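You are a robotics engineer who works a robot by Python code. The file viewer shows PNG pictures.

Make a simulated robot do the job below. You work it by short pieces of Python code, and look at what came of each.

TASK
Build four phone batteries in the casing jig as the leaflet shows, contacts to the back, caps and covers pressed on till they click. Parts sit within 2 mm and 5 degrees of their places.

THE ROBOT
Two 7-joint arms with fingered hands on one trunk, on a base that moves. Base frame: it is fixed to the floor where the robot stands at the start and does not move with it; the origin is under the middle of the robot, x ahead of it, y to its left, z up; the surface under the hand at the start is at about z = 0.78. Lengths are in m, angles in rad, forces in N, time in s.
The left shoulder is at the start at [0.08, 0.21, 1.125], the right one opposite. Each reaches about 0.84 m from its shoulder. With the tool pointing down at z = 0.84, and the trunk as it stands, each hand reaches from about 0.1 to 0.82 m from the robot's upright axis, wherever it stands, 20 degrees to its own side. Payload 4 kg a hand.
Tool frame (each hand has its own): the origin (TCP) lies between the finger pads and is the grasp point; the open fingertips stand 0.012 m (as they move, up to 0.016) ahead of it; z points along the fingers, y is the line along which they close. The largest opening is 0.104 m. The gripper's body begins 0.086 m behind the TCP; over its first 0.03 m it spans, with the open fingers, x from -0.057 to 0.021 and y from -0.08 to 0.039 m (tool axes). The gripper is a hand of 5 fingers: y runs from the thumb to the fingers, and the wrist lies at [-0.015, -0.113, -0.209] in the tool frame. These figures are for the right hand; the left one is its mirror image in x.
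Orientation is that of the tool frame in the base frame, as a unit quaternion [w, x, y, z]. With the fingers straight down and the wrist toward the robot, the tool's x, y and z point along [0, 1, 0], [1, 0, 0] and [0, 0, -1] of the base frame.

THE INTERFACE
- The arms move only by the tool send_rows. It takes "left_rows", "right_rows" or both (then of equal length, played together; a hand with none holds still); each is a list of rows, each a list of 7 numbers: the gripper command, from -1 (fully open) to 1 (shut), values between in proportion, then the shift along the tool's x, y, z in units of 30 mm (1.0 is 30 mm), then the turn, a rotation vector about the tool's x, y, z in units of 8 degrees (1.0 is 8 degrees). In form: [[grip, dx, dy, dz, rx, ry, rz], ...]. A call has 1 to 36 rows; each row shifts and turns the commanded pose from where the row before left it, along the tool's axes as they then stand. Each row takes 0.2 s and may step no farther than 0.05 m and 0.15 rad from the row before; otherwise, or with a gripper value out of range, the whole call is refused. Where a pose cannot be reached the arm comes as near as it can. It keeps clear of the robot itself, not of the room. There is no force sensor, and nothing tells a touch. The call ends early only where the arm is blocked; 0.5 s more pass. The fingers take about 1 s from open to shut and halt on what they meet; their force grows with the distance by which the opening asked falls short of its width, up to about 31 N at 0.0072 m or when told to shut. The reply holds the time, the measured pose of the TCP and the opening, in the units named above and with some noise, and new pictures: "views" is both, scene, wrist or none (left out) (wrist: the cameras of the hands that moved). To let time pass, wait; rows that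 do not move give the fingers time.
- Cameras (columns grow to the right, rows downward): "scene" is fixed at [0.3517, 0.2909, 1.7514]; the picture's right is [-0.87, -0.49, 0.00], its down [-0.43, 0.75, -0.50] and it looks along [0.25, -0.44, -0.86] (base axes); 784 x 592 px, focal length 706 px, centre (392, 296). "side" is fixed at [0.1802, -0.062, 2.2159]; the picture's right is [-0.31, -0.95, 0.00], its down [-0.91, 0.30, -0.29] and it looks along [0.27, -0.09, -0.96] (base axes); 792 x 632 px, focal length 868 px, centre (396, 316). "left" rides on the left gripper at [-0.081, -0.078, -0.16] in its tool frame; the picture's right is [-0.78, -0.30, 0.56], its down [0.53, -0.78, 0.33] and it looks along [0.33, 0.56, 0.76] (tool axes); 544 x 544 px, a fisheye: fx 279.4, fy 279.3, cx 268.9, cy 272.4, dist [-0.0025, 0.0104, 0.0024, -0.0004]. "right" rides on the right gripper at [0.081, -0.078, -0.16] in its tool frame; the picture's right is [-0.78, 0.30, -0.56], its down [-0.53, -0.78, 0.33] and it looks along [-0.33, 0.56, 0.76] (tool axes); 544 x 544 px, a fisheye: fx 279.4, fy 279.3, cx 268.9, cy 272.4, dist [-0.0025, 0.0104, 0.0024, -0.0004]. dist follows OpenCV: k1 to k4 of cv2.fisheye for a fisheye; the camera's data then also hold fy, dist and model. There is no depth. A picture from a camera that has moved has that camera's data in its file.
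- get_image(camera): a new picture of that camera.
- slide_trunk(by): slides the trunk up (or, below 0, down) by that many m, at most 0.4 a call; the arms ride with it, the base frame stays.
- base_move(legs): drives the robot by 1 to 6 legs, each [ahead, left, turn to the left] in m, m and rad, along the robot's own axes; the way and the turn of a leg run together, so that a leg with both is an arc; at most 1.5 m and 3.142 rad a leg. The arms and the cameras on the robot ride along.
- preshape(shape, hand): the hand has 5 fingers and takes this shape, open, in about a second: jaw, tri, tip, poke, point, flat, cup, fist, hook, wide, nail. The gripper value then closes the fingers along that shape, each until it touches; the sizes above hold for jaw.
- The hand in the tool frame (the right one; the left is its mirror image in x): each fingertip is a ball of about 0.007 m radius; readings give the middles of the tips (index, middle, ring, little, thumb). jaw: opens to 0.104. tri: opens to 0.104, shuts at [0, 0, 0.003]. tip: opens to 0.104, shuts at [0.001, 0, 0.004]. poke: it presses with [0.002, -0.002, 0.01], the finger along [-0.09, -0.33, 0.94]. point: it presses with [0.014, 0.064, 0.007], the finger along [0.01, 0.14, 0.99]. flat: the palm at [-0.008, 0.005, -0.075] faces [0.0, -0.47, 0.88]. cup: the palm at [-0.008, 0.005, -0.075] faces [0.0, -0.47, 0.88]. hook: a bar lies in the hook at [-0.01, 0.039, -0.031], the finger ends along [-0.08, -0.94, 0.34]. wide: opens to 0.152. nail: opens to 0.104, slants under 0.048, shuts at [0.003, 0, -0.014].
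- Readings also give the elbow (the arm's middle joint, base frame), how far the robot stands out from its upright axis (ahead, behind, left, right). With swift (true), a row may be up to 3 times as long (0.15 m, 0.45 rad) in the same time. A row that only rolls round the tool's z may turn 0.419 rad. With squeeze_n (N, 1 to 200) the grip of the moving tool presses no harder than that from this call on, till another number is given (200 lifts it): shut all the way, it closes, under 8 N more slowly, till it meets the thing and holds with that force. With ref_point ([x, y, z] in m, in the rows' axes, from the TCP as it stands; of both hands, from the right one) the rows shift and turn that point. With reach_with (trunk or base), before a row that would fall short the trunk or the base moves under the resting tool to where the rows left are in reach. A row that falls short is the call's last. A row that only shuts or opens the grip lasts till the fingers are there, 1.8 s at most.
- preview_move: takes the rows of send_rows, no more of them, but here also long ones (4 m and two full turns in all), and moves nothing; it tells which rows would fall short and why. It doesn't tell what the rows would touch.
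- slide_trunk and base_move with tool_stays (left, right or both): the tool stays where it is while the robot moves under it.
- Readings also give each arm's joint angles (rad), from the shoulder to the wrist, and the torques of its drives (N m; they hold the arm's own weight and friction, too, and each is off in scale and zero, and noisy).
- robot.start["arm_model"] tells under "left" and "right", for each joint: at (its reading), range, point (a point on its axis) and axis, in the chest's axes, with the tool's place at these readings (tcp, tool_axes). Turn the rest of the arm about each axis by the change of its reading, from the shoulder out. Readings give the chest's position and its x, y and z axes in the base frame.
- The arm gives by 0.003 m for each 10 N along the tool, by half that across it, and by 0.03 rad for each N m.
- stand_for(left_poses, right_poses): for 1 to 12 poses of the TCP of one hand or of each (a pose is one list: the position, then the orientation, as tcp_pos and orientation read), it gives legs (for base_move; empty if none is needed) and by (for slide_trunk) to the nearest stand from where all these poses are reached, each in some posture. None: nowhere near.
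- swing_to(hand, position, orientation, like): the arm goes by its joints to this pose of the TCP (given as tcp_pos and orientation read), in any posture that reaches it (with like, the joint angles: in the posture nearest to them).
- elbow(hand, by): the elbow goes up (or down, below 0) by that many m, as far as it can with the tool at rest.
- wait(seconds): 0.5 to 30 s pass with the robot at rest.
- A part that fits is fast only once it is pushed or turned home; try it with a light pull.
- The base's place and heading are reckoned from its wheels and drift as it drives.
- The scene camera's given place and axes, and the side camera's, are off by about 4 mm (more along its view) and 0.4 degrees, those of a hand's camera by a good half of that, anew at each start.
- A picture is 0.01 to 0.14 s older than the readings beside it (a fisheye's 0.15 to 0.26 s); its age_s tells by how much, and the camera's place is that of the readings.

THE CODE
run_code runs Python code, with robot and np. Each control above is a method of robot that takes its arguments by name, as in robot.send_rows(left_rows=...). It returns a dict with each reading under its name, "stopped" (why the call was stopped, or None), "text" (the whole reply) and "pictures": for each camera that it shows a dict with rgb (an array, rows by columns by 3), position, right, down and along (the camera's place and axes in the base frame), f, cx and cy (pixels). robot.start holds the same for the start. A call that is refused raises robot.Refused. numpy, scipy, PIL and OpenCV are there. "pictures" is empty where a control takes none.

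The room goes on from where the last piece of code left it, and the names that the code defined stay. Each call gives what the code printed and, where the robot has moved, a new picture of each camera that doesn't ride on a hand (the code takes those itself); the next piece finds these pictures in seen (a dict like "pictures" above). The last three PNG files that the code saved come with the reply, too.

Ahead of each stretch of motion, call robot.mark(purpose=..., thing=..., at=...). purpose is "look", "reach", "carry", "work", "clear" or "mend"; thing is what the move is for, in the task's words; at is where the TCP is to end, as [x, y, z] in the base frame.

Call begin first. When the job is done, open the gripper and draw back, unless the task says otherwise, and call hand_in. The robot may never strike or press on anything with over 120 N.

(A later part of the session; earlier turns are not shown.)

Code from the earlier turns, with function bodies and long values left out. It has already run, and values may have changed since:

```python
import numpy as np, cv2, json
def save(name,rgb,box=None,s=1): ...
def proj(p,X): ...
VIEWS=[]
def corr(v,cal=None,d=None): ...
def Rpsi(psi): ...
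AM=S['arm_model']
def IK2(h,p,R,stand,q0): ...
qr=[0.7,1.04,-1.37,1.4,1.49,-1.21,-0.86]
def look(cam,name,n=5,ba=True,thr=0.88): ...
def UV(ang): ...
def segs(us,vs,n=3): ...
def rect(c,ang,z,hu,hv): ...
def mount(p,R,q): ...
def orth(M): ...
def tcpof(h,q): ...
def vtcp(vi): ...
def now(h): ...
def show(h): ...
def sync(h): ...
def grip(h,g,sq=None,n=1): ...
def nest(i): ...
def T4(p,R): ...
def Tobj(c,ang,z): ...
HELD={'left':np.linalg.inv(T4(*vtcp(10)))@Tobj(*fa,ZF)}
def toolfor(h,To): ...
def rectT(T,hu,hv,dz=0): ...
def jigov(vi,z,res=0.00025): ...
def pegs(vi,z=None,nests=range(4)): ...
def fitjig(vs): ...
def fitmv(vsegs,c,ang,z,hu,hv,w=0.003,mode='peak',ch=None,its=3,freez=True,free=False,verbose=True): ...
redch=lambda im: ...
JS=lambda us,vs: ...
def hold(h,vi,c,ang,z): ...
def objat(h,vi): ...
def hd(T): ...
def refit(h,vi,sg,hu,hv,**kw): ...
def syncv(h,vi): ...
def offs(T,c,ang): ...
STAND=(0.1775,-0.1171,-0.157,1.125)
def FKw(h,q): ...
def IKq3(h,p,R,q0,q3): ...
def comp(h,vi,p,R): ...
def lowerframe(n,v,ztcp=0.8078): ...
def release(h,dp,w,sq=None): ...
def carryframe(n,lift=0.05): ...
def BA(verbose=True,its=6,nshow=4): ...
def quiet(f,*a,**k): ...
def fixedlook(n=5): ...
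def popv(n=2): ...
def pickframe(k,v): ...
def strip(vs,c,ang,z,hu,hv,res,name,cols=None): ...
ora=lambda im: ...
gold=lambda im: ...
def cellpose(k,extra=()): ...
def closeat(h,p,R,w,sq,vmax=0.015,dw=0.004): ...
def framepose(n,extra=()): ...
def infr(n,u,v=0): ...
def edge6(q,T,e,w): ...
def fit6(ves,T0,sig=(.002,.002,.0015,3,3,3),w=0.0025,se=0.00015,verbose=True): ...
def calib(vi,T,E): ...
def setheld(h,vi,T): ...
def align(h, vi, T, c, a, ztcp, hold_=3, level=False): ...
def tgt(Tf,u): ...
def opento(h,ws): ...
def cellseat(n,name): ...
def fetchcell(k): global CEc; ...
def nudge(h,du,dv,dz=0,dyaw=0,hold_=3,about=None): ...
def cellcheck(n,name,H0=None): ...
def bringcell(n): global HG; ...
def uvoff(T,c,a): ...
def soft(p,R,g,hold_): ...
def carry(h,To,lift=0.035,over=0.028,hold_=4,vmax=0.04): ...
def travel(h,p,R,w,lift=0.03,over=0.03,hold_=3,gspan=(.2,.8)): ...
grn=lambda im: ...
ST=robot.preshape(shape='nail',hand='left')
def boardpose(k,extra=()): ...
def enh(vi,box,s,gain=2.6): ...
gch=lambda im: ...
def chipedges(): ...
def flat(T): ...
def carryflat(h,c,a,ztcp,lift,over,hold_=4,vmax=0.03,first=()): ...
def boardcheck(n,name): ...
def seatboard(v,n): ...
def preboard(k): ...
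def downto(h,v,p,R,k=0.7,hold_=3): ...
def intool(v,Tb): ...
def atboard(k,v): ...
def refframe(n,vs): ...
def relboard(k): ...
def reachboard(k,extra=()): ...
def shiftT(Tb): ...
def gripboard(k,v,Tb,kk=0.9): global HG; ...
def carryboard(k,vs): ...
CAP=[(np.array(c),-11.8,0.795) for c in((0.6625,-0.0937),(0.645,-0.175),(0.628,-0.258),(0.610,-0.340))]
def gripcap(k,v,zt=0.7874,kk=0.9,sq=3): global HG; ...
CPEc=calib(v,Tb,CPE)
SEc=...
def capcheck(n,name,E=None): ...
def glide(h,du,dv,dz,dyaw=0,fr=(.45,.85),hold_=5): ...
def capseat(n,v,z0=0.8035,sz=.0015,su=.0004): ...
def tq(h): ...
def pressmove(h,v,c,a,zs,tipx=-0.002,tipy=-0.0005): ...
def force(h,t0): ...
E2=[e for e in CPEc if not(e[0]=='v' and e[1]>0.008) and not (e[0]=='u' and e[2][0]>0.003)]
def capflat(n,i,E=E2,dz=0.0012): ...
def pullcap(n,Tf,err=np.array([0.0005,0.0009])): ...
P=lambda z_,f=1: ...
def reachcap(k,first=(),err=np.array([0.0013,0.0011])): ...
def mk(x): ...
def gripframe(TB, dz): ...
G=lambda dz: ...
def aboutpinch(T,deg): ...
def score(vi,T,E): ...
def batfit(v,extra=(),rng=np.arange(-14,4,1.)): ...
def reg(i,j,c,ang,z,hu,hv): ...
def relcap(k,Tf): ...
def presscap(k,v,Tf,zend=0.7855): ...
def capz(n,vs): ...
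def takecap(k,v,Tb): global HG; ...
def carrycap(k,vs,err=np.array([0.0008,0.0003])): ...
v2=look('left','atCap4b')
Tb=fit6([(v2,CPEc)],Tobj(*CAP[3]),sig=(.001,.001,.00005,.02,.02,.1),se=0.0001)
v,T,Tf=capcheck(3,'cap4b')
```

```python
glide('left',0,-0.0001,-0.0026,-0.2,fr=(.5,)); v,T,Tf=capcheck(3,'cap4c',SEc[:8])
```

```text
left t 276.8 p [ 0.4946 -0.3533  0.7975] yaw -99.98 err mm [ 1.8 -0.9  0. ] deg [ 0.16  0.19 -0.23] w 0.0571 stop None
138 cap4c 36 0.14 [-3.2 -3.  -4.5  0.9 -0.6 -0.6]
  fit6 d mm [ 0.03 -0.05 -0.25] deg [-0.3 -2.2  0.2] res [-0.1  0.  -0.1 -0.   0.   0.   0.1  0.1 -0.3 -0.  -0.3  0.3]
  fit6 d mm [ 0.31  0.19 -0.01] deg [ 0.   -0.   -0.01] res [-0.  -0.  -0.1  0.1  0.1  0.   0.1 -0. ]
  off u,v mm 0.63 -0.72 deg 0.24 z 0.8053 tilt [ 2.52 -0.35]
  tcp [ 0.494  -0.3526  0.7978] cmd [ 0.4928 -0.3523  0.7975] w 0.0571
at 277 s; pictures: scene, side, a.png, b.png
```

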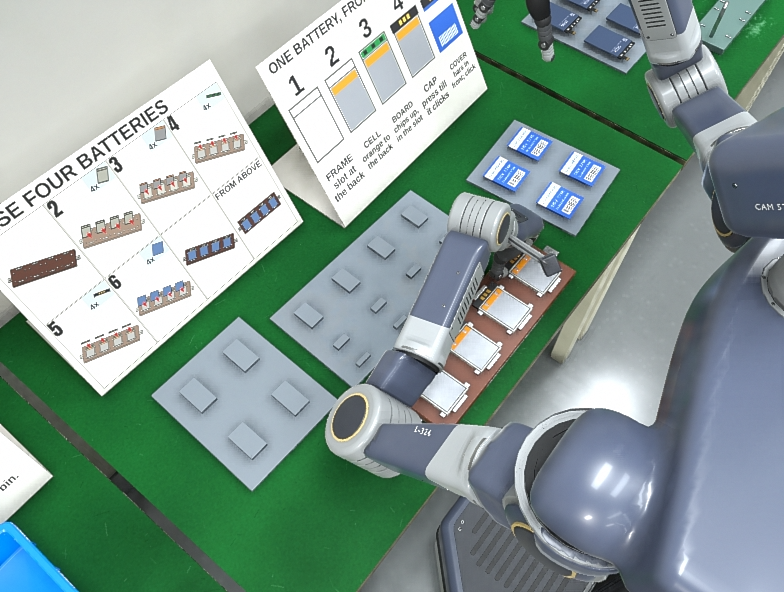

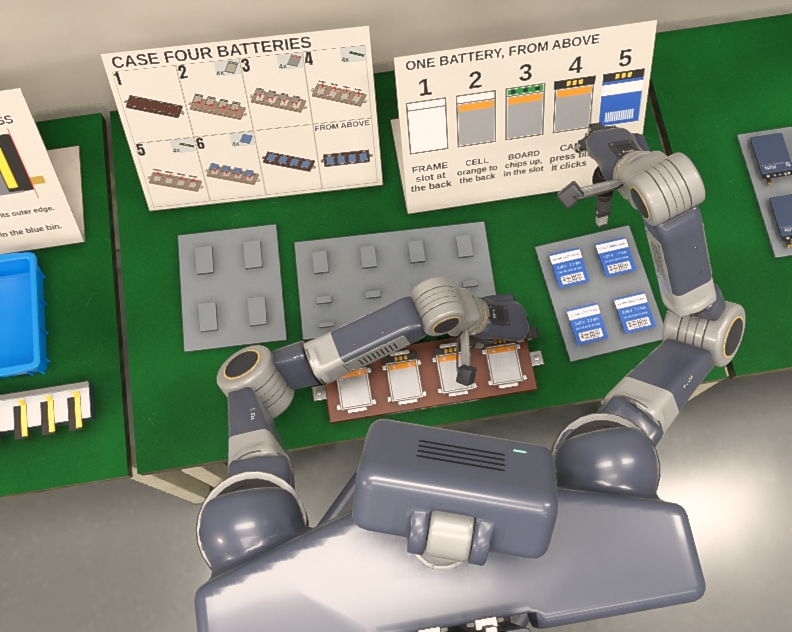

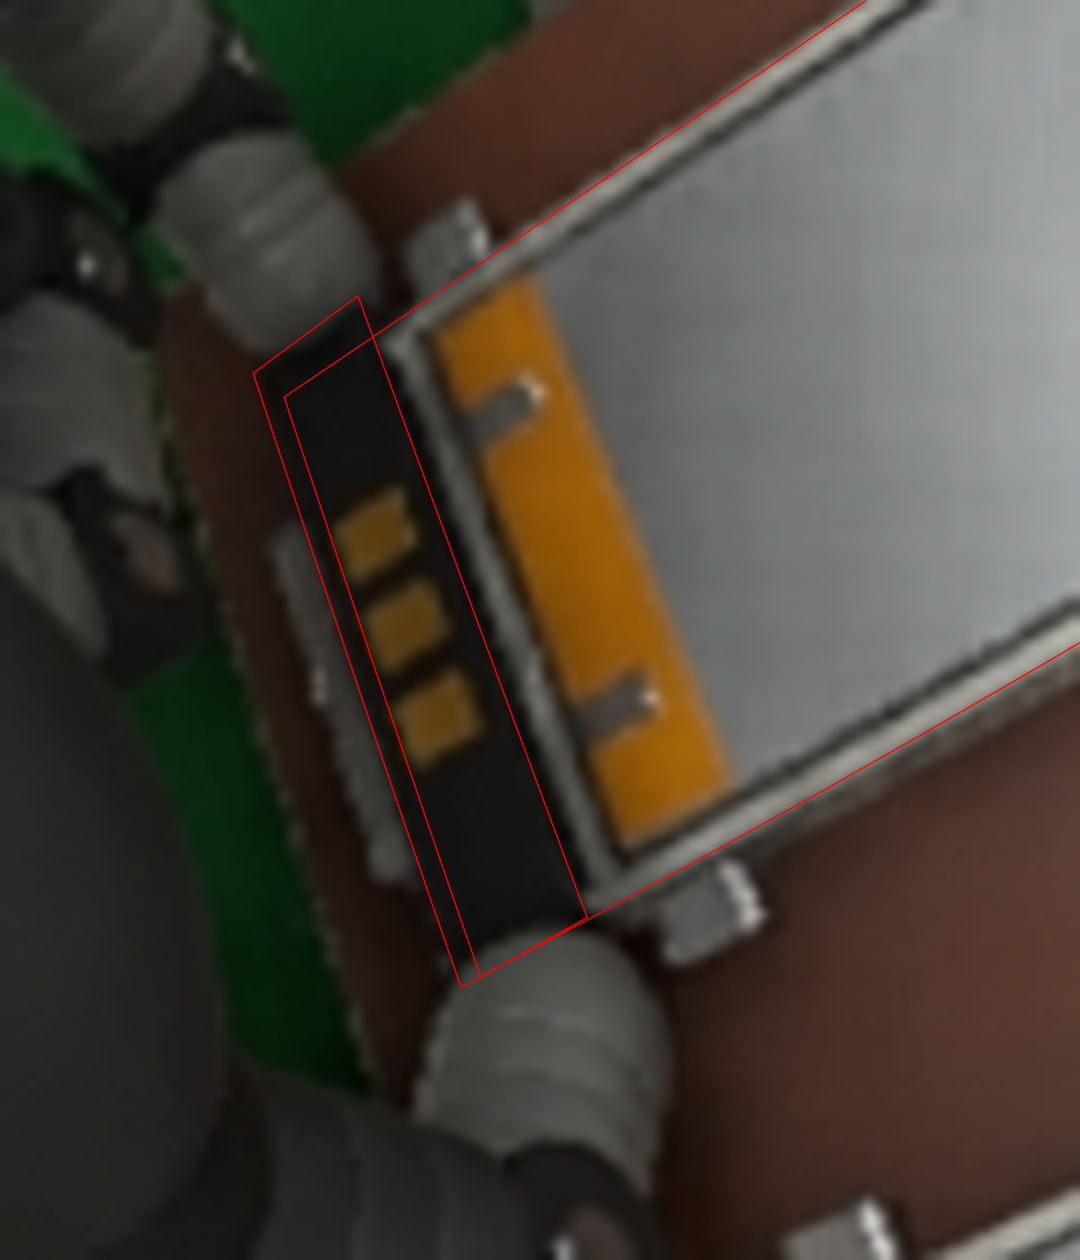

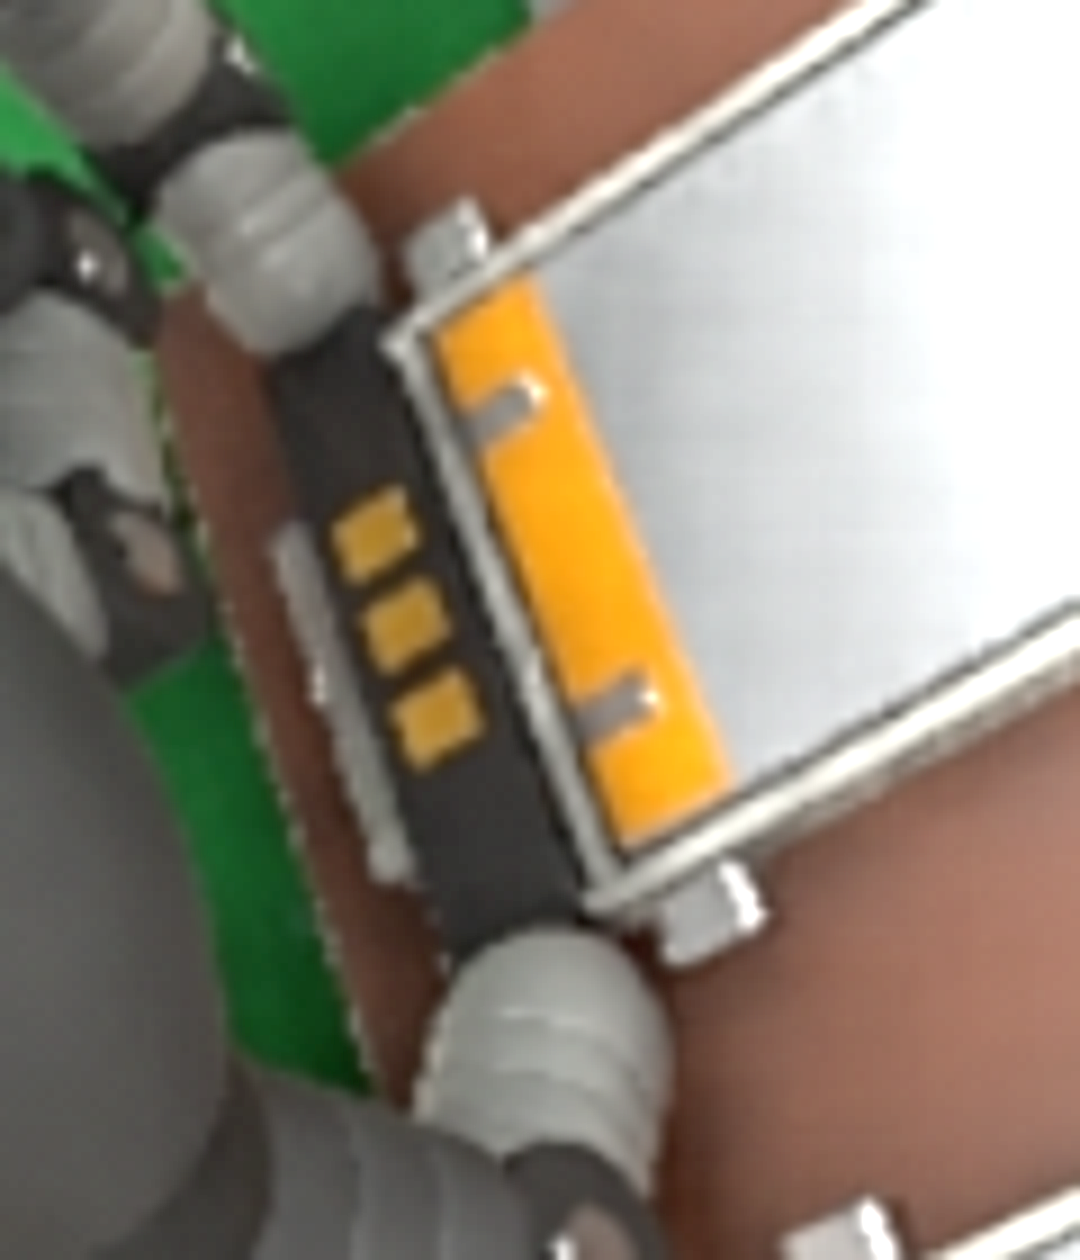

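```python
capflat(3,v); capflat(3,v,CPEc)
print([(i,V['name']) for i,V in enumerate(VIEWS) if i>108])
v3=look('left','cap4d'); print(vtcp(v3)[0].round(4)); capflat(3,v3,CPEc)
ps=[]
for _ in range(6):
    r=robot.get_image(camera='left'); ps.append(r['left_tcp_pos'] if 'left_tcp_pos' in r else None)
print(np.mean(ps,0) if ps[0] is not None else list(r.keys()))
```

```text
off u,v mm 1.22 -1.33 deg 0.38 z 0.8041 tilt [-0. -0.]
  off u,v mm 1.26 -1.35 deg 0.29 z 0.8041 tilt [-0. -0.]
[(109, 's'), (110, 'hovBat'), (111, 's'), (112, 's'), (113, 'lowBat'), (114, 'lowBat2'), (115, 'relBat'), (116, 'atCap2'), (117, 'gripCap2'), (118, 's'), (119, 's'), (120, 'hovCap2'), (121, 'lowCap2'), (122, 'inCap2'), (123, 'relCap2'), (124, 'prsCap2'), (125, 'atCap3'), (126, 'gripCap3'), (127, 'hovCap3'), (128, 'lowCap3'), (129, 'lowCap3b'), (130, 'inCap3'), (131, 'relCap3'), (132, 'prsCap3'), (133, 'atCap4'), (134, 'atCap4b'), (135, 'gripCap4'), (136, 'hovCap4'), (137, 'cap4b'), (138, 'cap4c')]
139 cap4d 36 0.13 [-3.1 -3.  -4.5  0.9 -0.6 -0.6]
[ 0.494  -0.3526  0.7978]
  off u,v mm 1.29 -1.32 deg 0.23 z 0.8041 tilt [-0. -0.]
['stopped', 'text', 'taken', 'pictures']
at 277 s; pictures: none, as the robot has not moved
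```

```python
for n,i in [(1,121),(1,122),(1,123),(1,124),(2,129),(2,130),(2,131),(2,132),(3,136),(3,137),(3,138)]:
    print(VIEWS[i]['name'],vtcp(i)[0].round(4),end=''); capflat(n,i,E2)
ims=[np.array(enh(i,(235,270,305,365),8,1.8)) for i in (122,130,138)]
save('b.png',np.hstack(ims))
```

```text
lowCap2 [ 0.5194 -0.1841  0.7993]  off u,v mm 2.64 -2.71 deg 0.01 z 0.8041 tilt [-0.  0.]
inCap2 [ 0.5193 -0.1845  0.796 ]  off u,v mm 0.59 -1.41 deg -0.19 z 0.8041 tilt [-0. -0.]
relCap2 [ 0.5222 -0.184   0.8024]  off u,v mm 0.15 -0.69 deg -0.05 z 0.8041 tilt [-0. -0.]
prsCap2 [ 0.5207 -0.1869  0.7954]  off u,v mm -0.4 -0.07 deg 0.23 z 0.8041 tilt [-0. -0.]
lowCap3b [ 0.5061 -0.2681  0.8001]  off u,v mm 2.32 -2.59 deg -0.22 z 0.8041 tilt [-0. -0.]
inCap3 [ 0.5059 -0.2688  0.7966]  off u,v mm 0.5 -1.21 deg -0.1 z 0.8041 tilt [ 0. -0.]
relCap3 [ 0.5076 -0.2697  0.802 ]  off u,v mm 0.51 -0.95 deg 0.17 z 0.8041 tilt [-0. -0.]
prsCap3 [ 0.5075 -0.27    0.7949]  off u,v mm -0.6 -0.09 deg 0.48 z 0.8041 tilt [-0. -0.]
hovCap4 [ 0.4929 -0.3519  0.8033]  off u,v mm 3.35 -3.87 deg -0.33 z 0.8041 tilt [-0. -0.]
cap4b [ 0.4932 -0.3516  0.7993]  off u,v mm 1.32 -1.42 deg -0.07 z 0.8041 tilt [-0. -0.]
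cap4c [ 0.494  -0.3526  0.7978]  off u,v mm 1.28 -1.37 deg 0.22 z 0.8041 tilt [-0. -0.]
at 277 s; pictures: b.png
```

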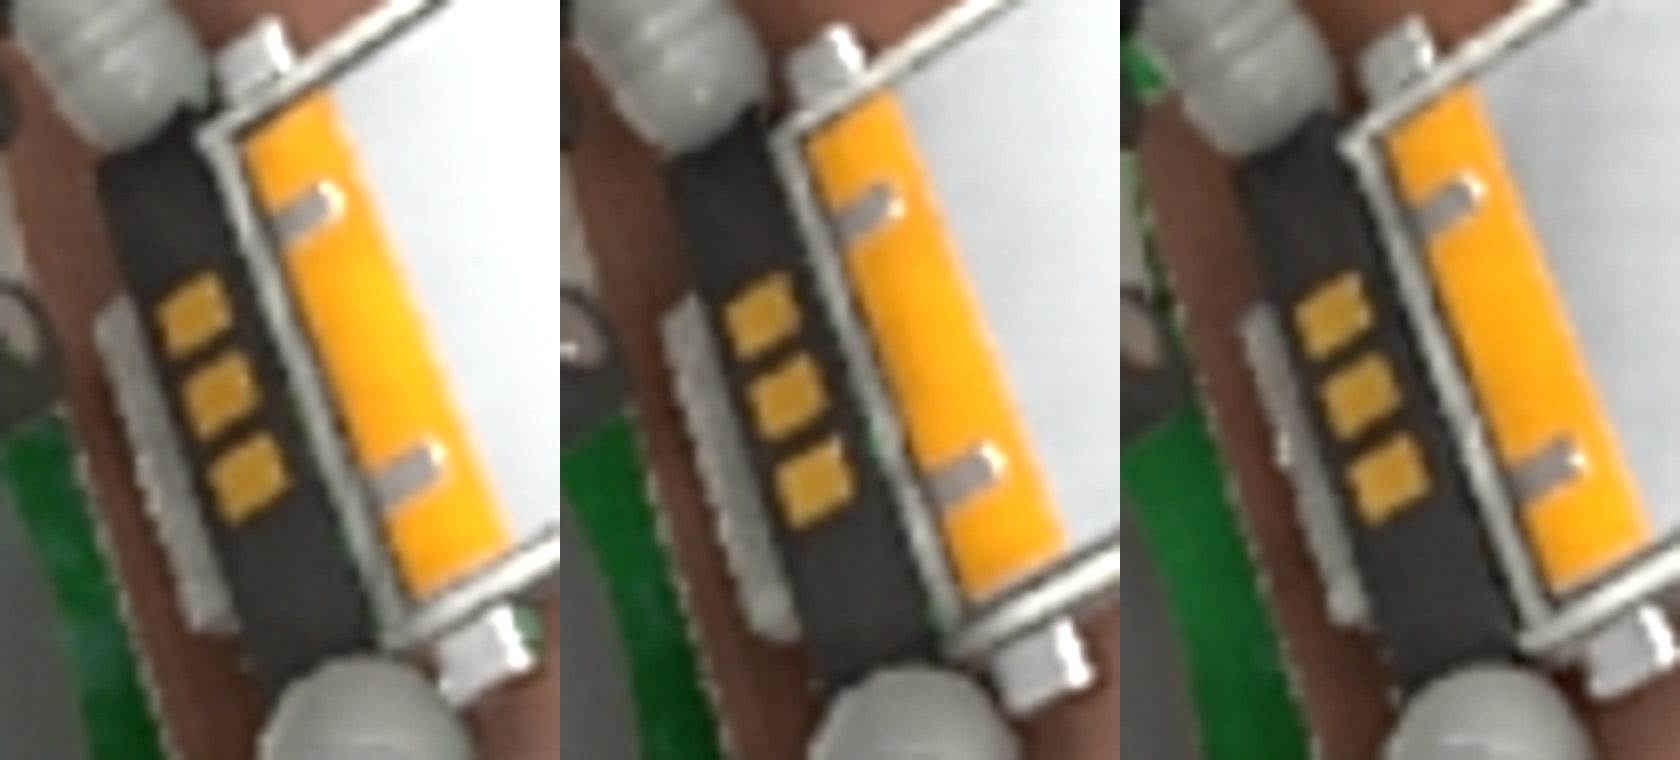

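```python
v,T,Tf=relcap(3,Tf)
```

```text
left t 280.0 p [ 0.4961 -0.3527  0.8023] yaw -99.87 err mm [ 0.9  0.9 -0.2] deg [ 0.17  0.17 -0.12] w 0.0296 stop None
140 relCap4 35 0.11 [-1.   0.5  0.2  0.3  0.1 -0.1]
  fit6 d mm [-0.04 -0.04 -0.  ] deg [ 0. -0. -0.] res [-0.  -0.  -0.   0.1  0.   0.   0.  -0. ]
  fit6 d mm [ 0.06 -0.15  0.79] deg [0.47 1.81 0.13] res [-0.2  0.   0.1 -0.  -0.1  0.1 -0.1  0.2 -0.4  0.1 -0.2  0.2]
  off u,v mm 0.06 -0.15 deg 0.14 z 0.8056 tilt [ 1.71 -0.75]
  tcp [ 0.496  -0.3522  0.8021] cmd [ 0.4953 -0.3535  0.8025] w 0.0296 [-0.0023, 0.0215, -0.0135] [-0.0018, -0.0233, -0.0147]
  off u,v mm 0.82 -0.9 deg 0.05 z 0.8041 tilt [-0. -0.]
at 280 s; pictures: scene, side, a.png, b.png
```

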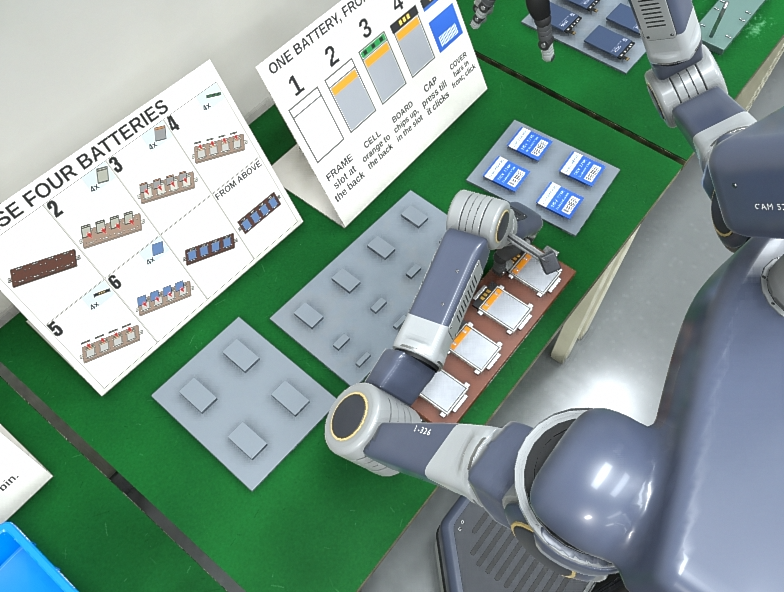

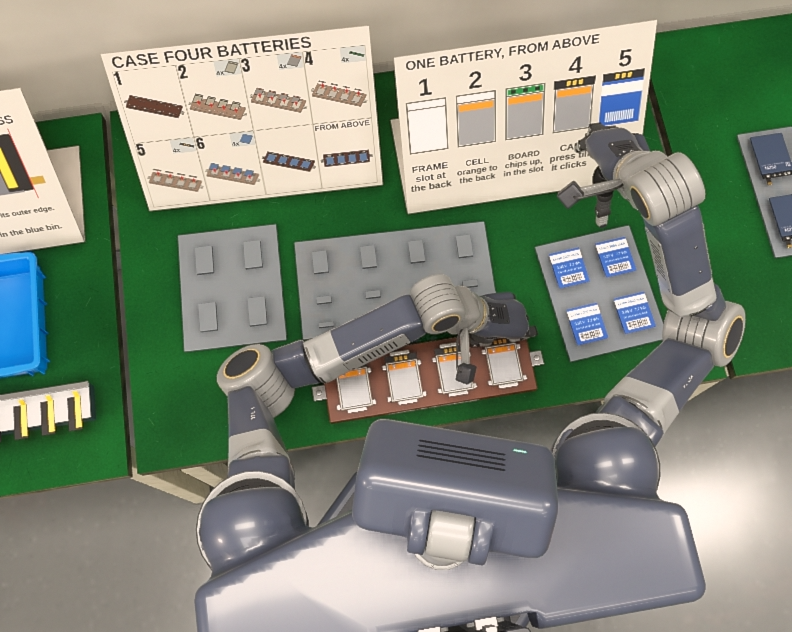

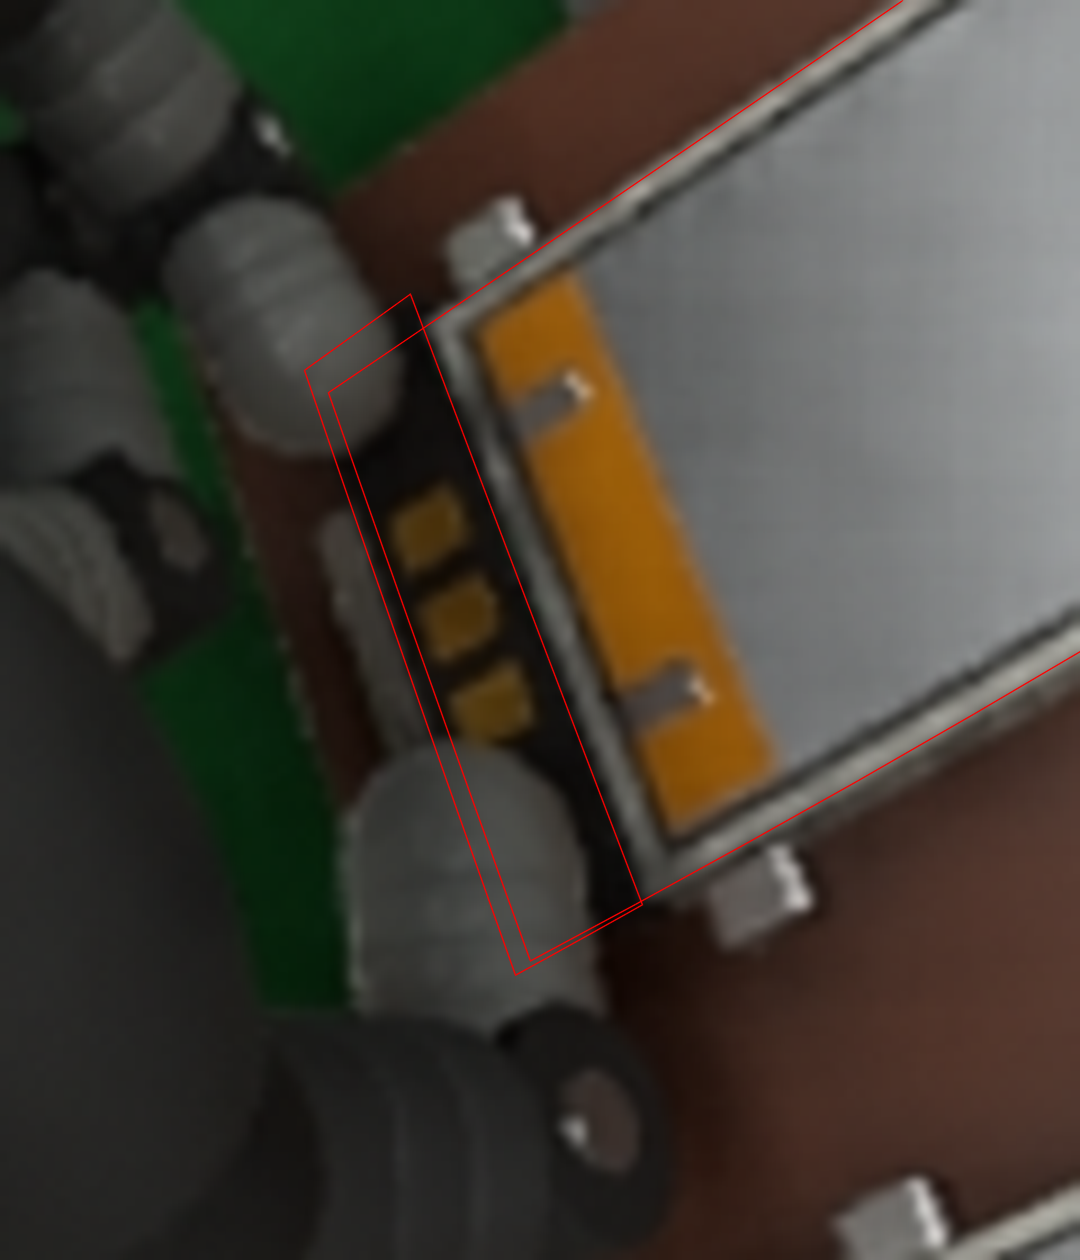

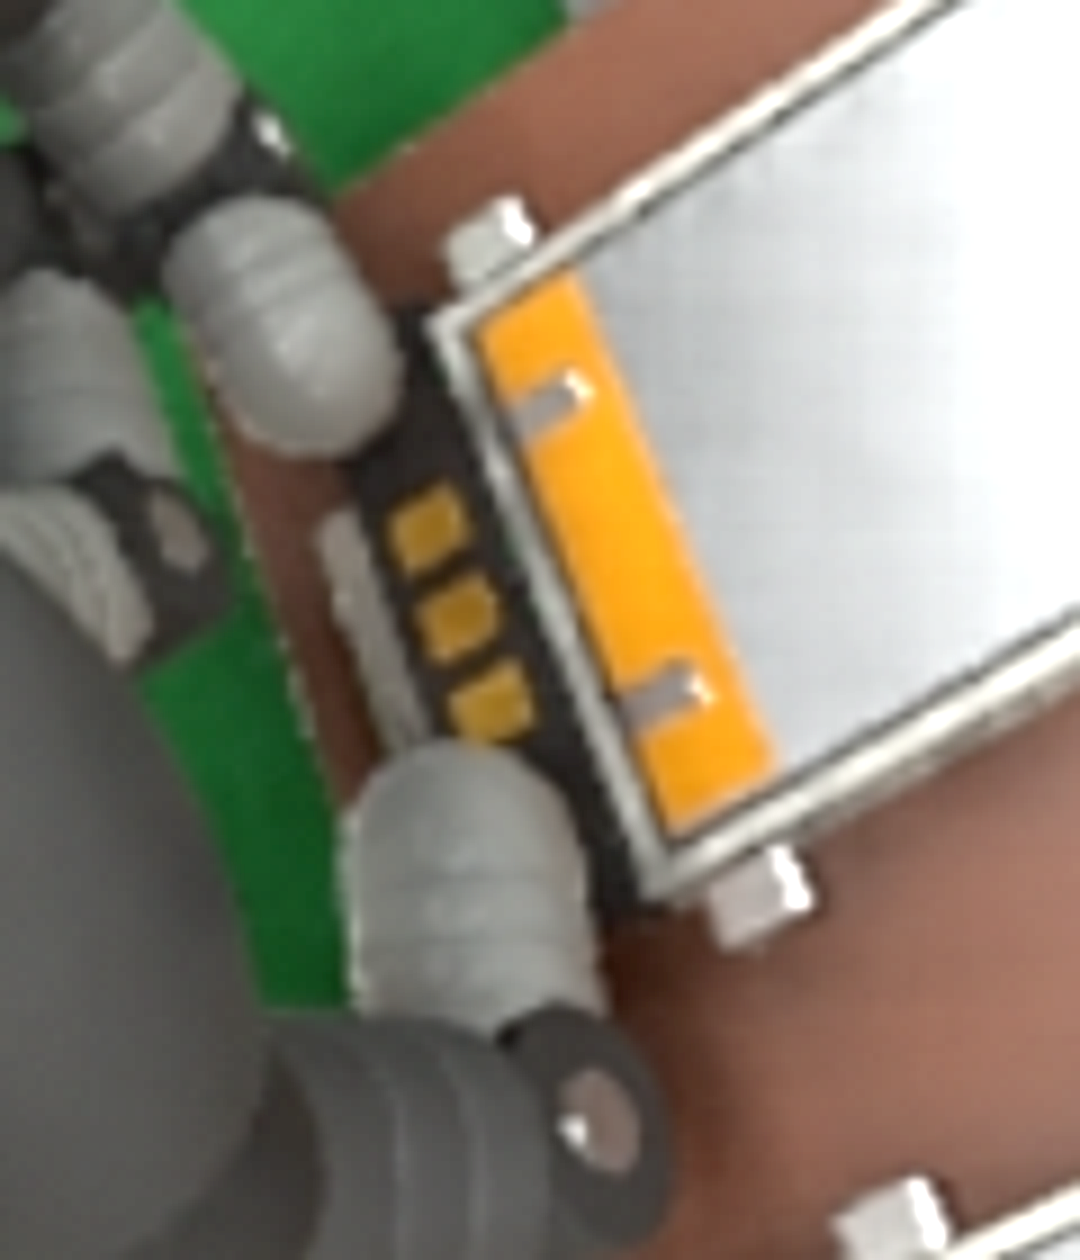

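```python
v,T,Tf=presscap(3,v,Tf)
```

```text
left t 282.7 p [ 0.494  -0.3564  0.796 ] yaw -99.89 err mm [-0.2 -1.7 10.5] deg [-0.49  0.14 -0.14] w 0.0291 stop None
141 prsCap4 36 0.13 [-2.  -0.1  0.7  0.3  0.8  0.2]
  fit6 d mm [-0.15 -0.6  -0.01] deg [0.   0.   0.14] res [-0.1 -0.1 -0.1  0.   0.1  0.1  0.  -0. ]
  fit6 d mm [-0.17 -0.17 -0.34] deg [ 0.73  2.59 -0.01] res [-0.8  0.1  0.  -0.  -0.   0.1 -0.1  0.1 -0.6 -0.   0.   0. ]
  off u,v mm -0.17 -0.17 deg 0.0 z 0.8038 tilt [ 2.44 -1.13]
  tcp [ 0.4946 -0.3555  0.7954] cmd [ 0.4942 -0.3547  0.7855] w 0.0291 [-0.0014, 0.0215, -0.0146] [-0.0018, -0.0233, -0.0147]
  F [  1.5  -1.1 -19.4] Fz only -18.4 res [ 0.18 -0.25  0.14  0.04  0.12  0.16 -0.05]
  off u,v mm -0.31 0.04 deg -0.3 z 0.8041 tilt [ 0. -0.]
at 283 s; pictures: scene, side, a.png, b.png
```

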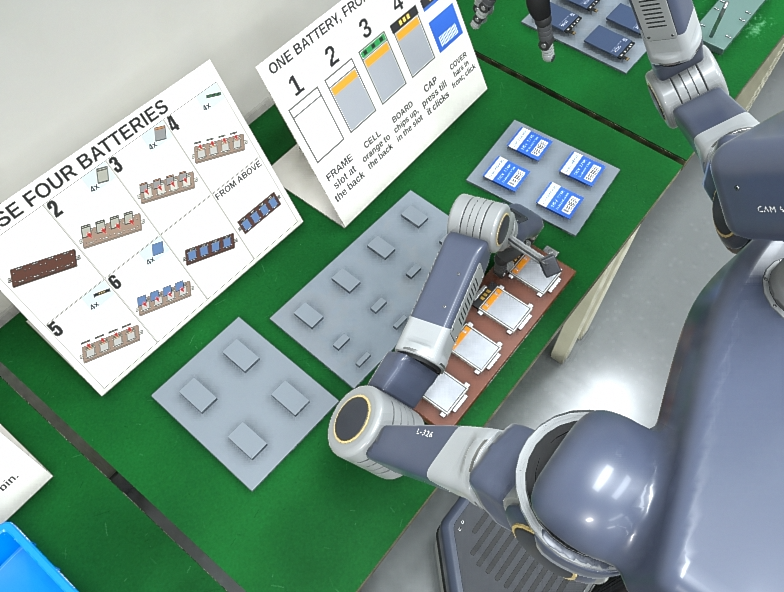

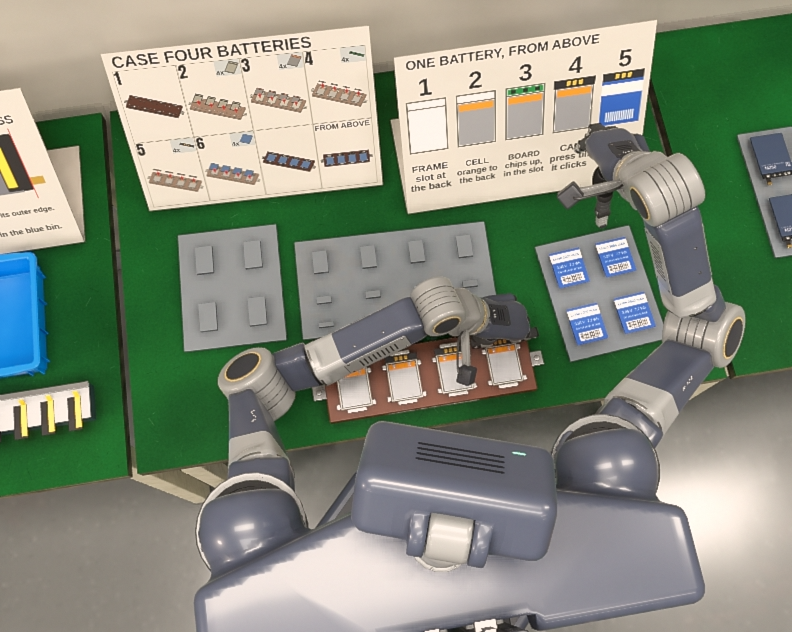

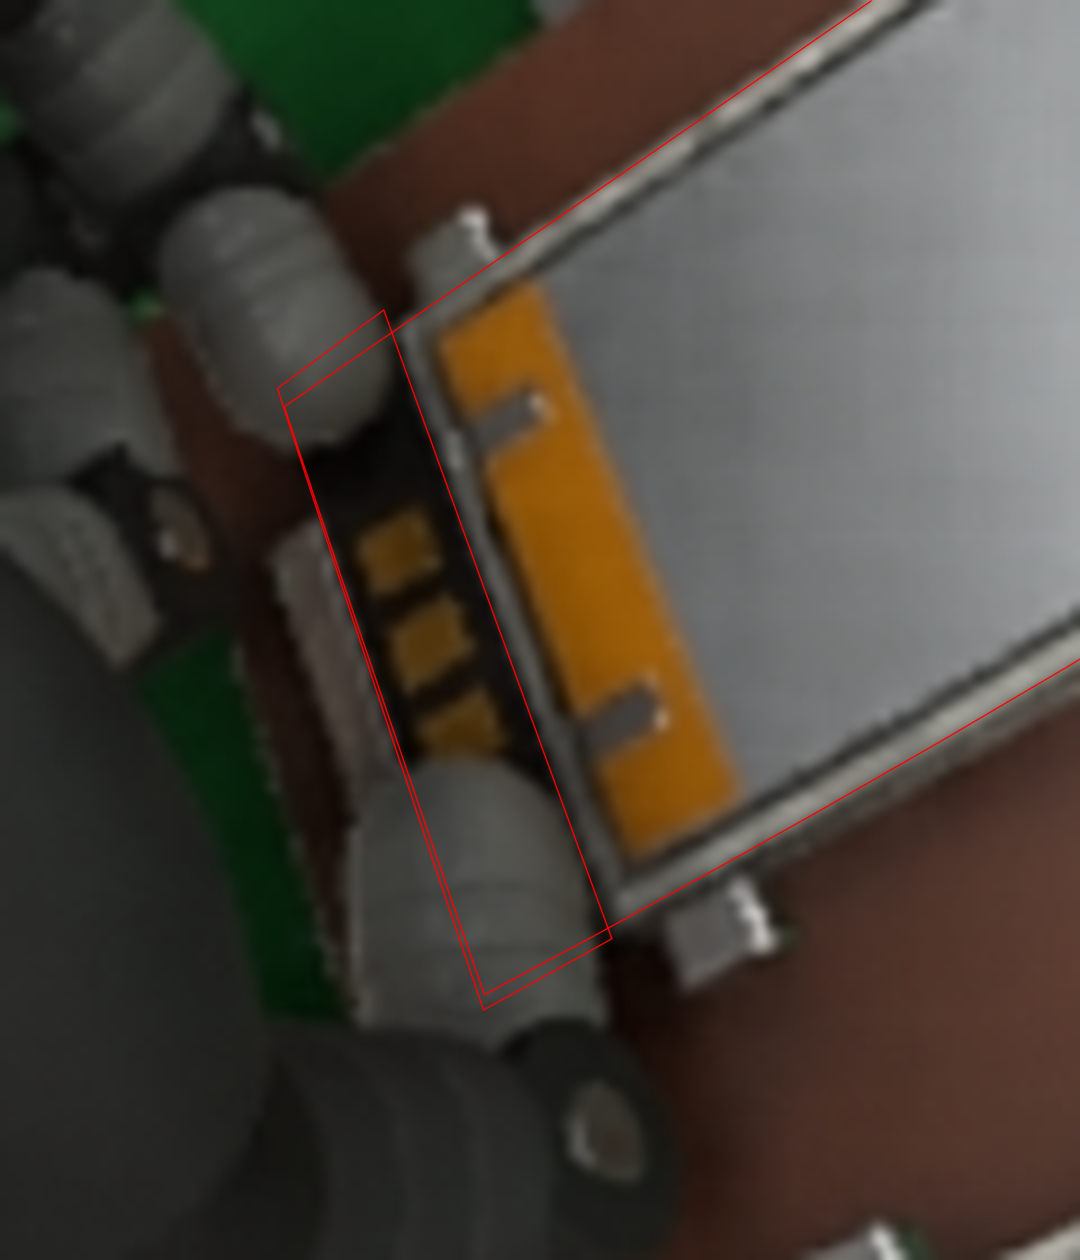

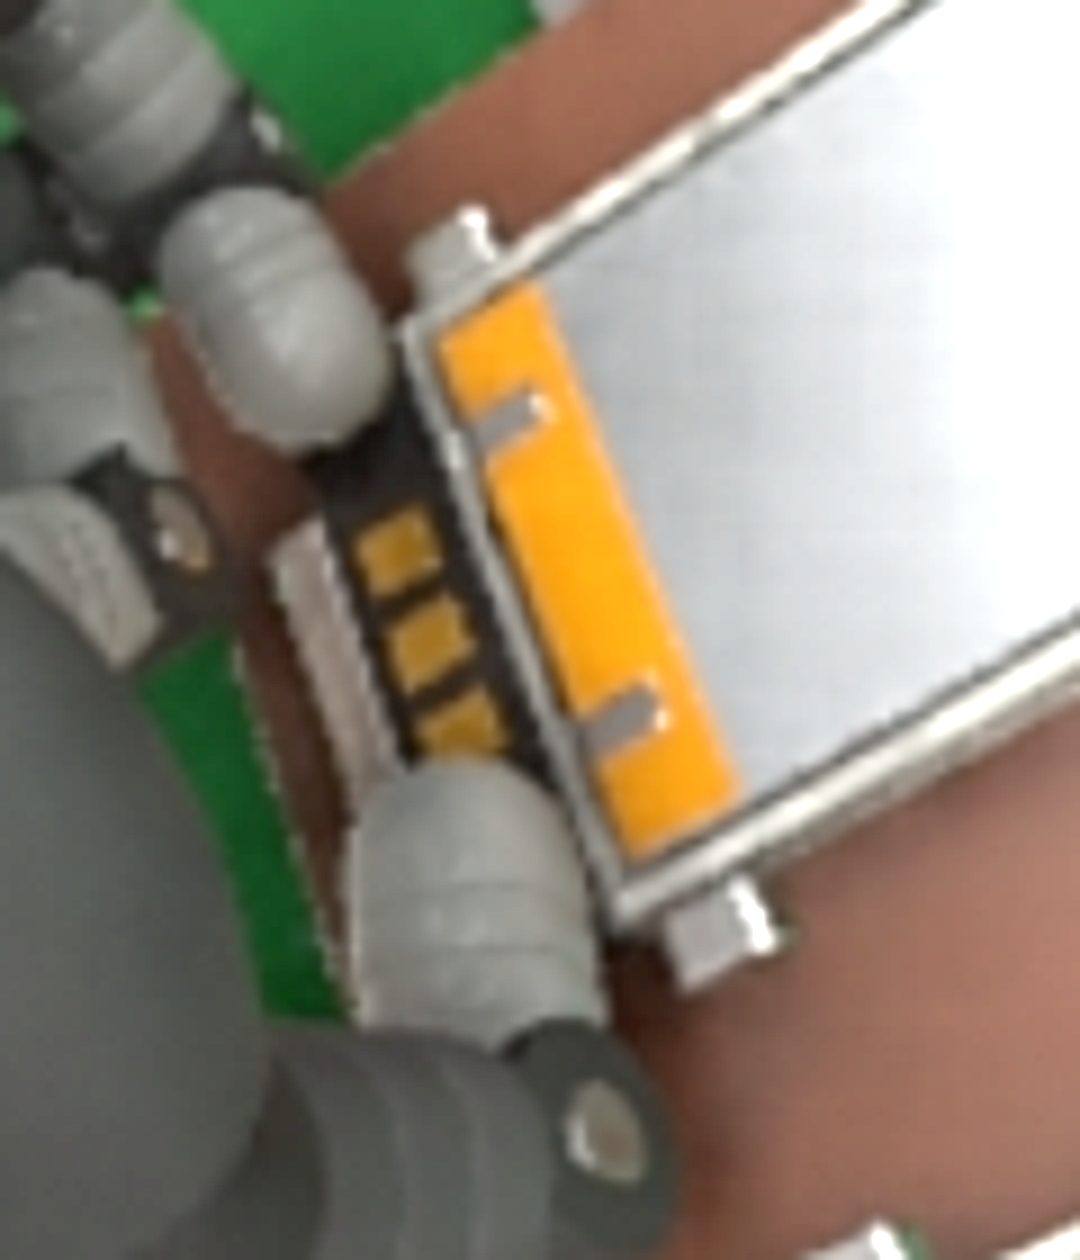

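```python
save('a.png',enh(141,(0,0,544,544),2,1.4))
```

```text
at 283 s; pictures: a.png
```

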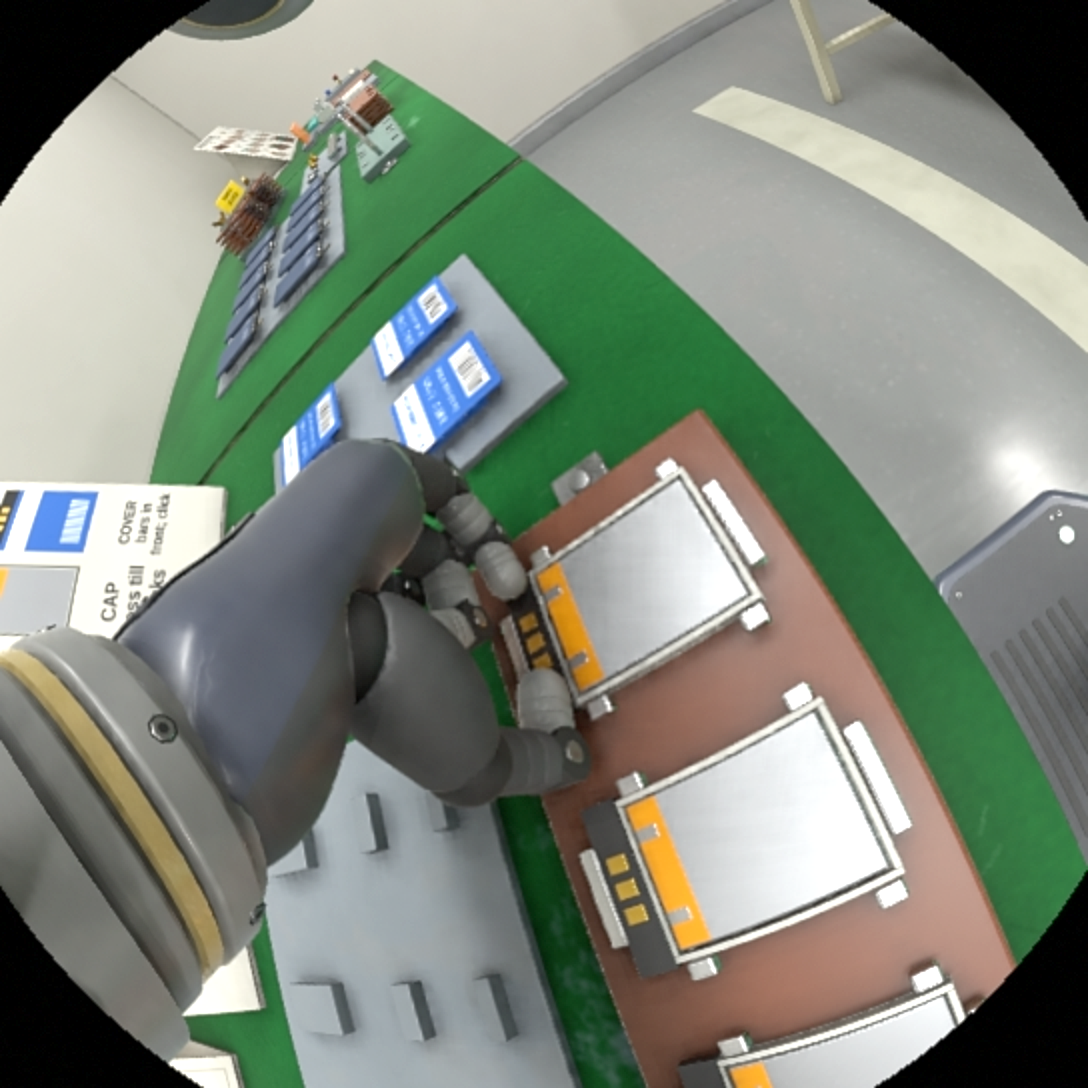

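```python
COV0=[(0.478,-0.504),(0.583,-0.513),(0.471,-0.589),(0.575,-0.597)]
print('ranges',np.array(AM['right']['range']).round(2).tolist())
qL=np.array(ST['left_joint angles']); qR=np.array(ST['right_joint angles']); print(qL,qR,STAND)
for c in COV0:
    q,e,m,el=IK2('left',np.r_[c,0.788],Rpsi(-94),STAND,qL); print('L',c,q.round(2),'err',round(e,4),'marg',round(m,2),el.round(2))
for c in COV0:
    q,e,m,el=IK2('right',np.r_[c,0.788],Rpsi(86),STAND,[1.4,1.25,-1.3,1.3,1.85,-1.85,-1.7]); print('R',c,q.round(2),'err',round(e,4),'marg',round(m,2),el.round(2))
for n in range(4):
    q,e,m,el=IK2('right',np.r_[infr(n,-.006)[0],0.797],Rpsi(81),STAND,qr); print('R nest',n,q.round(2),'err',round(e,4),'marg',round(m,2),el.round(2))
for c in COV0:
    q,e,m,el=IK2('right',np.r_[c,0.788],Rpsi(-94),STAND,qR); print('R-94',c,q.round(2),'err',round(e,4),'marg',round(m,2),el.round(2))
for n in range(4):
    q,e,m,el=IK2('right',np.r_[infr(n,-.006)[0],0.797],Rpsi(-99),STAND,qR); print('R-99 nest',n,q.round(2),'err',round(e,4),'marg',round(m,2),el.round(2))
print(ST['text'])
```

```text
ranges [[-1.87, 1.87], [-1.15, 2.16], [-2.57, 2.57], [0.03, 2.57], [-2.86, 2.86], [-2.01, 2.01], [-3.0, 3.0]]
[-0.058  0.881 -1.215  1.473  1.007 -1.147 -0.286] [ 0.853  1.318 -0.553  1.735  0.96  -2.011  0.342] (0.1775, -0.1171, -0.157, 1.125)
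L (0.478, -0.504) [-0.68  1.01 -0.82  0.85  0.83 -1.03 -0.26] err 0.0 marg 0.81 [ 0.47 -0.1   0.96]
L (0.583, -0.513) [-0.76  1.22 -0.5   0.3   0.88 -0.97 -0.73] err 0.0 marg 0.26 [ 0.47 -0.14  1.01]
L (0.471, -0.589) [-1.08  1.39 -0.41  0.03  0.8  -0.76 -0.64] err 0.053 marg 0.0 [ 0.39 -0.2   1.05]
L (0.575, -0.597) [-1.01  1.59 -0.37  0.03  0.98 -0.7  -1.  ] err 0.1392 marg 0.0 [ 0.43 -0.19  1.08]
R (0.478, -0.504) [ 1.49  1.06 -1.52  1.53  1.71 -1.63 -1.6 ] err 0.0 marg 0.38 [ 0.19 -0.6   0.98]
R (0.583, -0.513) [ 1.07  1.05 -1.24  1.14  1.61 -1.68 -1.64] err 0.0 marg 0.32 [ 0.29 -0.59  0.97]
R (0.471, -0.589) [ 1.45  1.1  -1.4   1.25  1.69 -1.77 -1.84] err 0.0 marg 0.24 [ 0.2  -0.6   0.99]
R (0.575, -0.597) [ 1.04  1.12 -1.14  0.83  1.57 -1.79 -1.9 ] err 0.0 marg 0.21 [ 0.31 -0.59  0.99]
R nest 0 [ 0.45  0.79 -1.5   1.89  1.   -1.21 -0.28] err 0.0 marg 0.68 [ 0.39 -0.48  0.91]
R nest 1 [ 0.85  0.89 -1.71  2.02  1.17 -1.16 -0.45] err 0.0 marg 0.54 [ 0.33 -0.55  0.94]
R nest 2 [ 1.2   1.04 -1.82  2.07  1.41 -1.13 -0.73] err 0.0 marg 0.49 [ 0.26 -0.6   0.98]
R nest 3 [ 1.47  1.12 -1.82  2.02  1.62 -1.21 -1.07] err 0.0 marg 0.4 [ 0.19 -0.61  1.  ]
R-94 (0.478, -0.504) [ 0.22  0.08 -0.17  2.03 -0.67 -1.93  1.14] err 0.0 marg 0.08 [ 0.23 -0.34  0.83]
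R-94 (0.583, -0.513) [-0.54  0.5   0.74  1.64 -0.96 -1.7   1.02] err 0.0 marg 0.31 [ 0.34 -0.28  0.86]
R-94 (0.471, -0.589) [ 0.28  0.16  0.09  1.95 -0.59 -1.75  0.89] err 0.0 marg 0.26 [ 0.25 -0.35  0.83]
R-94 (0.575, -0.597) [-0.13  0.49  0.51  1.58 -0.81 -1.64  0.91] err 0.0 marg 0.37 [ 0.35 -0.33  0.85]
R-99 nest 0 [-0.43  1.29 -1.63  1.25  1.41 -2.01  3.  ] err 0.0621 marg 0.0 [ 0.51 -0.28  1.04]
R-99 nest 1 [-0.14  1.28 -1.71  1.59  1.39 -2.01  3.  ] err 0.0758 marg 0.0 [ 0.51 -0.36  1.04]
R-99 nest 2 [-1.77  0.63  1.29  1.84 -1.36 -2.01  1.54] err 0.0088 marg 0.0 [ 0.2  -0.17  0.88]
R-99 nest 3 [-1.6   0.27  1.13  2.03 -1.06 -2.01  1.44] err 0.0651 marg 0.0 [ 0.22 -0.27  0.83]
time: 282.7
left_tcp_pos: [0.4938, -0.3552, 0.7963]
left_orientation: [0.004, 0.996, -0.086, 0.001]
left_gripper_width: 0.0291
left_shape: nail
left_fingertips: [[-0.0014, 0.0215, -0.0146], [0.0086, -0.0046, -0.0475], [0.0254, -0.0066, -0.0546], [0.037, -0.0076, -0.0619], [-0.0018, -0.0233, -0.0147]]
left_joint angles: [-0.058, 0.881, -1.215, 1.473, 1.007, -1.147, -0.286]
left_joint torques: [0.07, 6.17, -1.42, -3.1, -0.87, -0.94, -0.19]
left_elbow: [0.5171, 0.0493, 0.9293]
right_tcp_pos: [0.61, -0.5019, 1.0839]
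right_orientation: [-0.001, 0.761, 0.649, 0.001]
right_gripper_width: 0.1034
right_shape: jaw
right_fingertips: [[0.0053, 0.0578, 0.0029], [-0.0121, 0.0588, 0.0038], [-0.0271, 0.0589, -0.0008], [-0.0431, 0.0572, -0.0188], [-0.0003, -0.059, 0.0016]]
right_joint angles: [0.853, 1.318, -0.553, 1.735, 0.96, -2.011, 0.342]
right_joint torques: [-0.14, 12.33, 3.99, 1.19, -0.27, 0.84, -0.01]
right_elbow: [0.3675, -0.584, 1.0338]
left joints allow a turn about the tool's z of: [2.094, -2.094]
trunk travel left (down, up): [-0.5, 0.34]
robot x, y, heading: [0.1775, -0.1171, -0.157]
stands out: [0.564, 0.27, 0.278, 0.506]
chest position: [0.1786, -0.1181, 1.125]
chest axes: [[0.9878, -0.1558, -0.001], [0.1558, 0.9878, 0.0004], [0.0009, -0.0005, 1.0]]
at 283 s; pictures: none, as the robot has not moved
```

```python
vr=look('right','parkR'); 
save('a.png',enh(vr,(0,0,544,544),2,1.3))
print(proj(corr(vr),np.array([np.r_[c,0.7965] for c in COV0])))
save('b.png',np.hstack([enh(i,(180,130,270,250),8,1.4) for i in (141,136)]))
print(proj(corr(135),np.array([np.r_[c,0.7965] for c in COV0])))
save('c.png',enh(135,(200,110,400,240),7,1.4))
```

```text
142 parkR 124 0.07 [-0.7 -0.9  0.5 -0.6  0.5 -0.1]
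[[145.59492923 432.29390962]
 [166.9528243  371.14525083]
 [195.34886179 447.60742131]
 [212.78803202 389.88038002]]
[[285.97587105 112.6724581 ]
 [212.77390021 179.37677086]
 [256.75546708  95.23889828]
 [198.45574499 149.95938624]]
at 283 s; pictures: a.png, b.png, c.png
```

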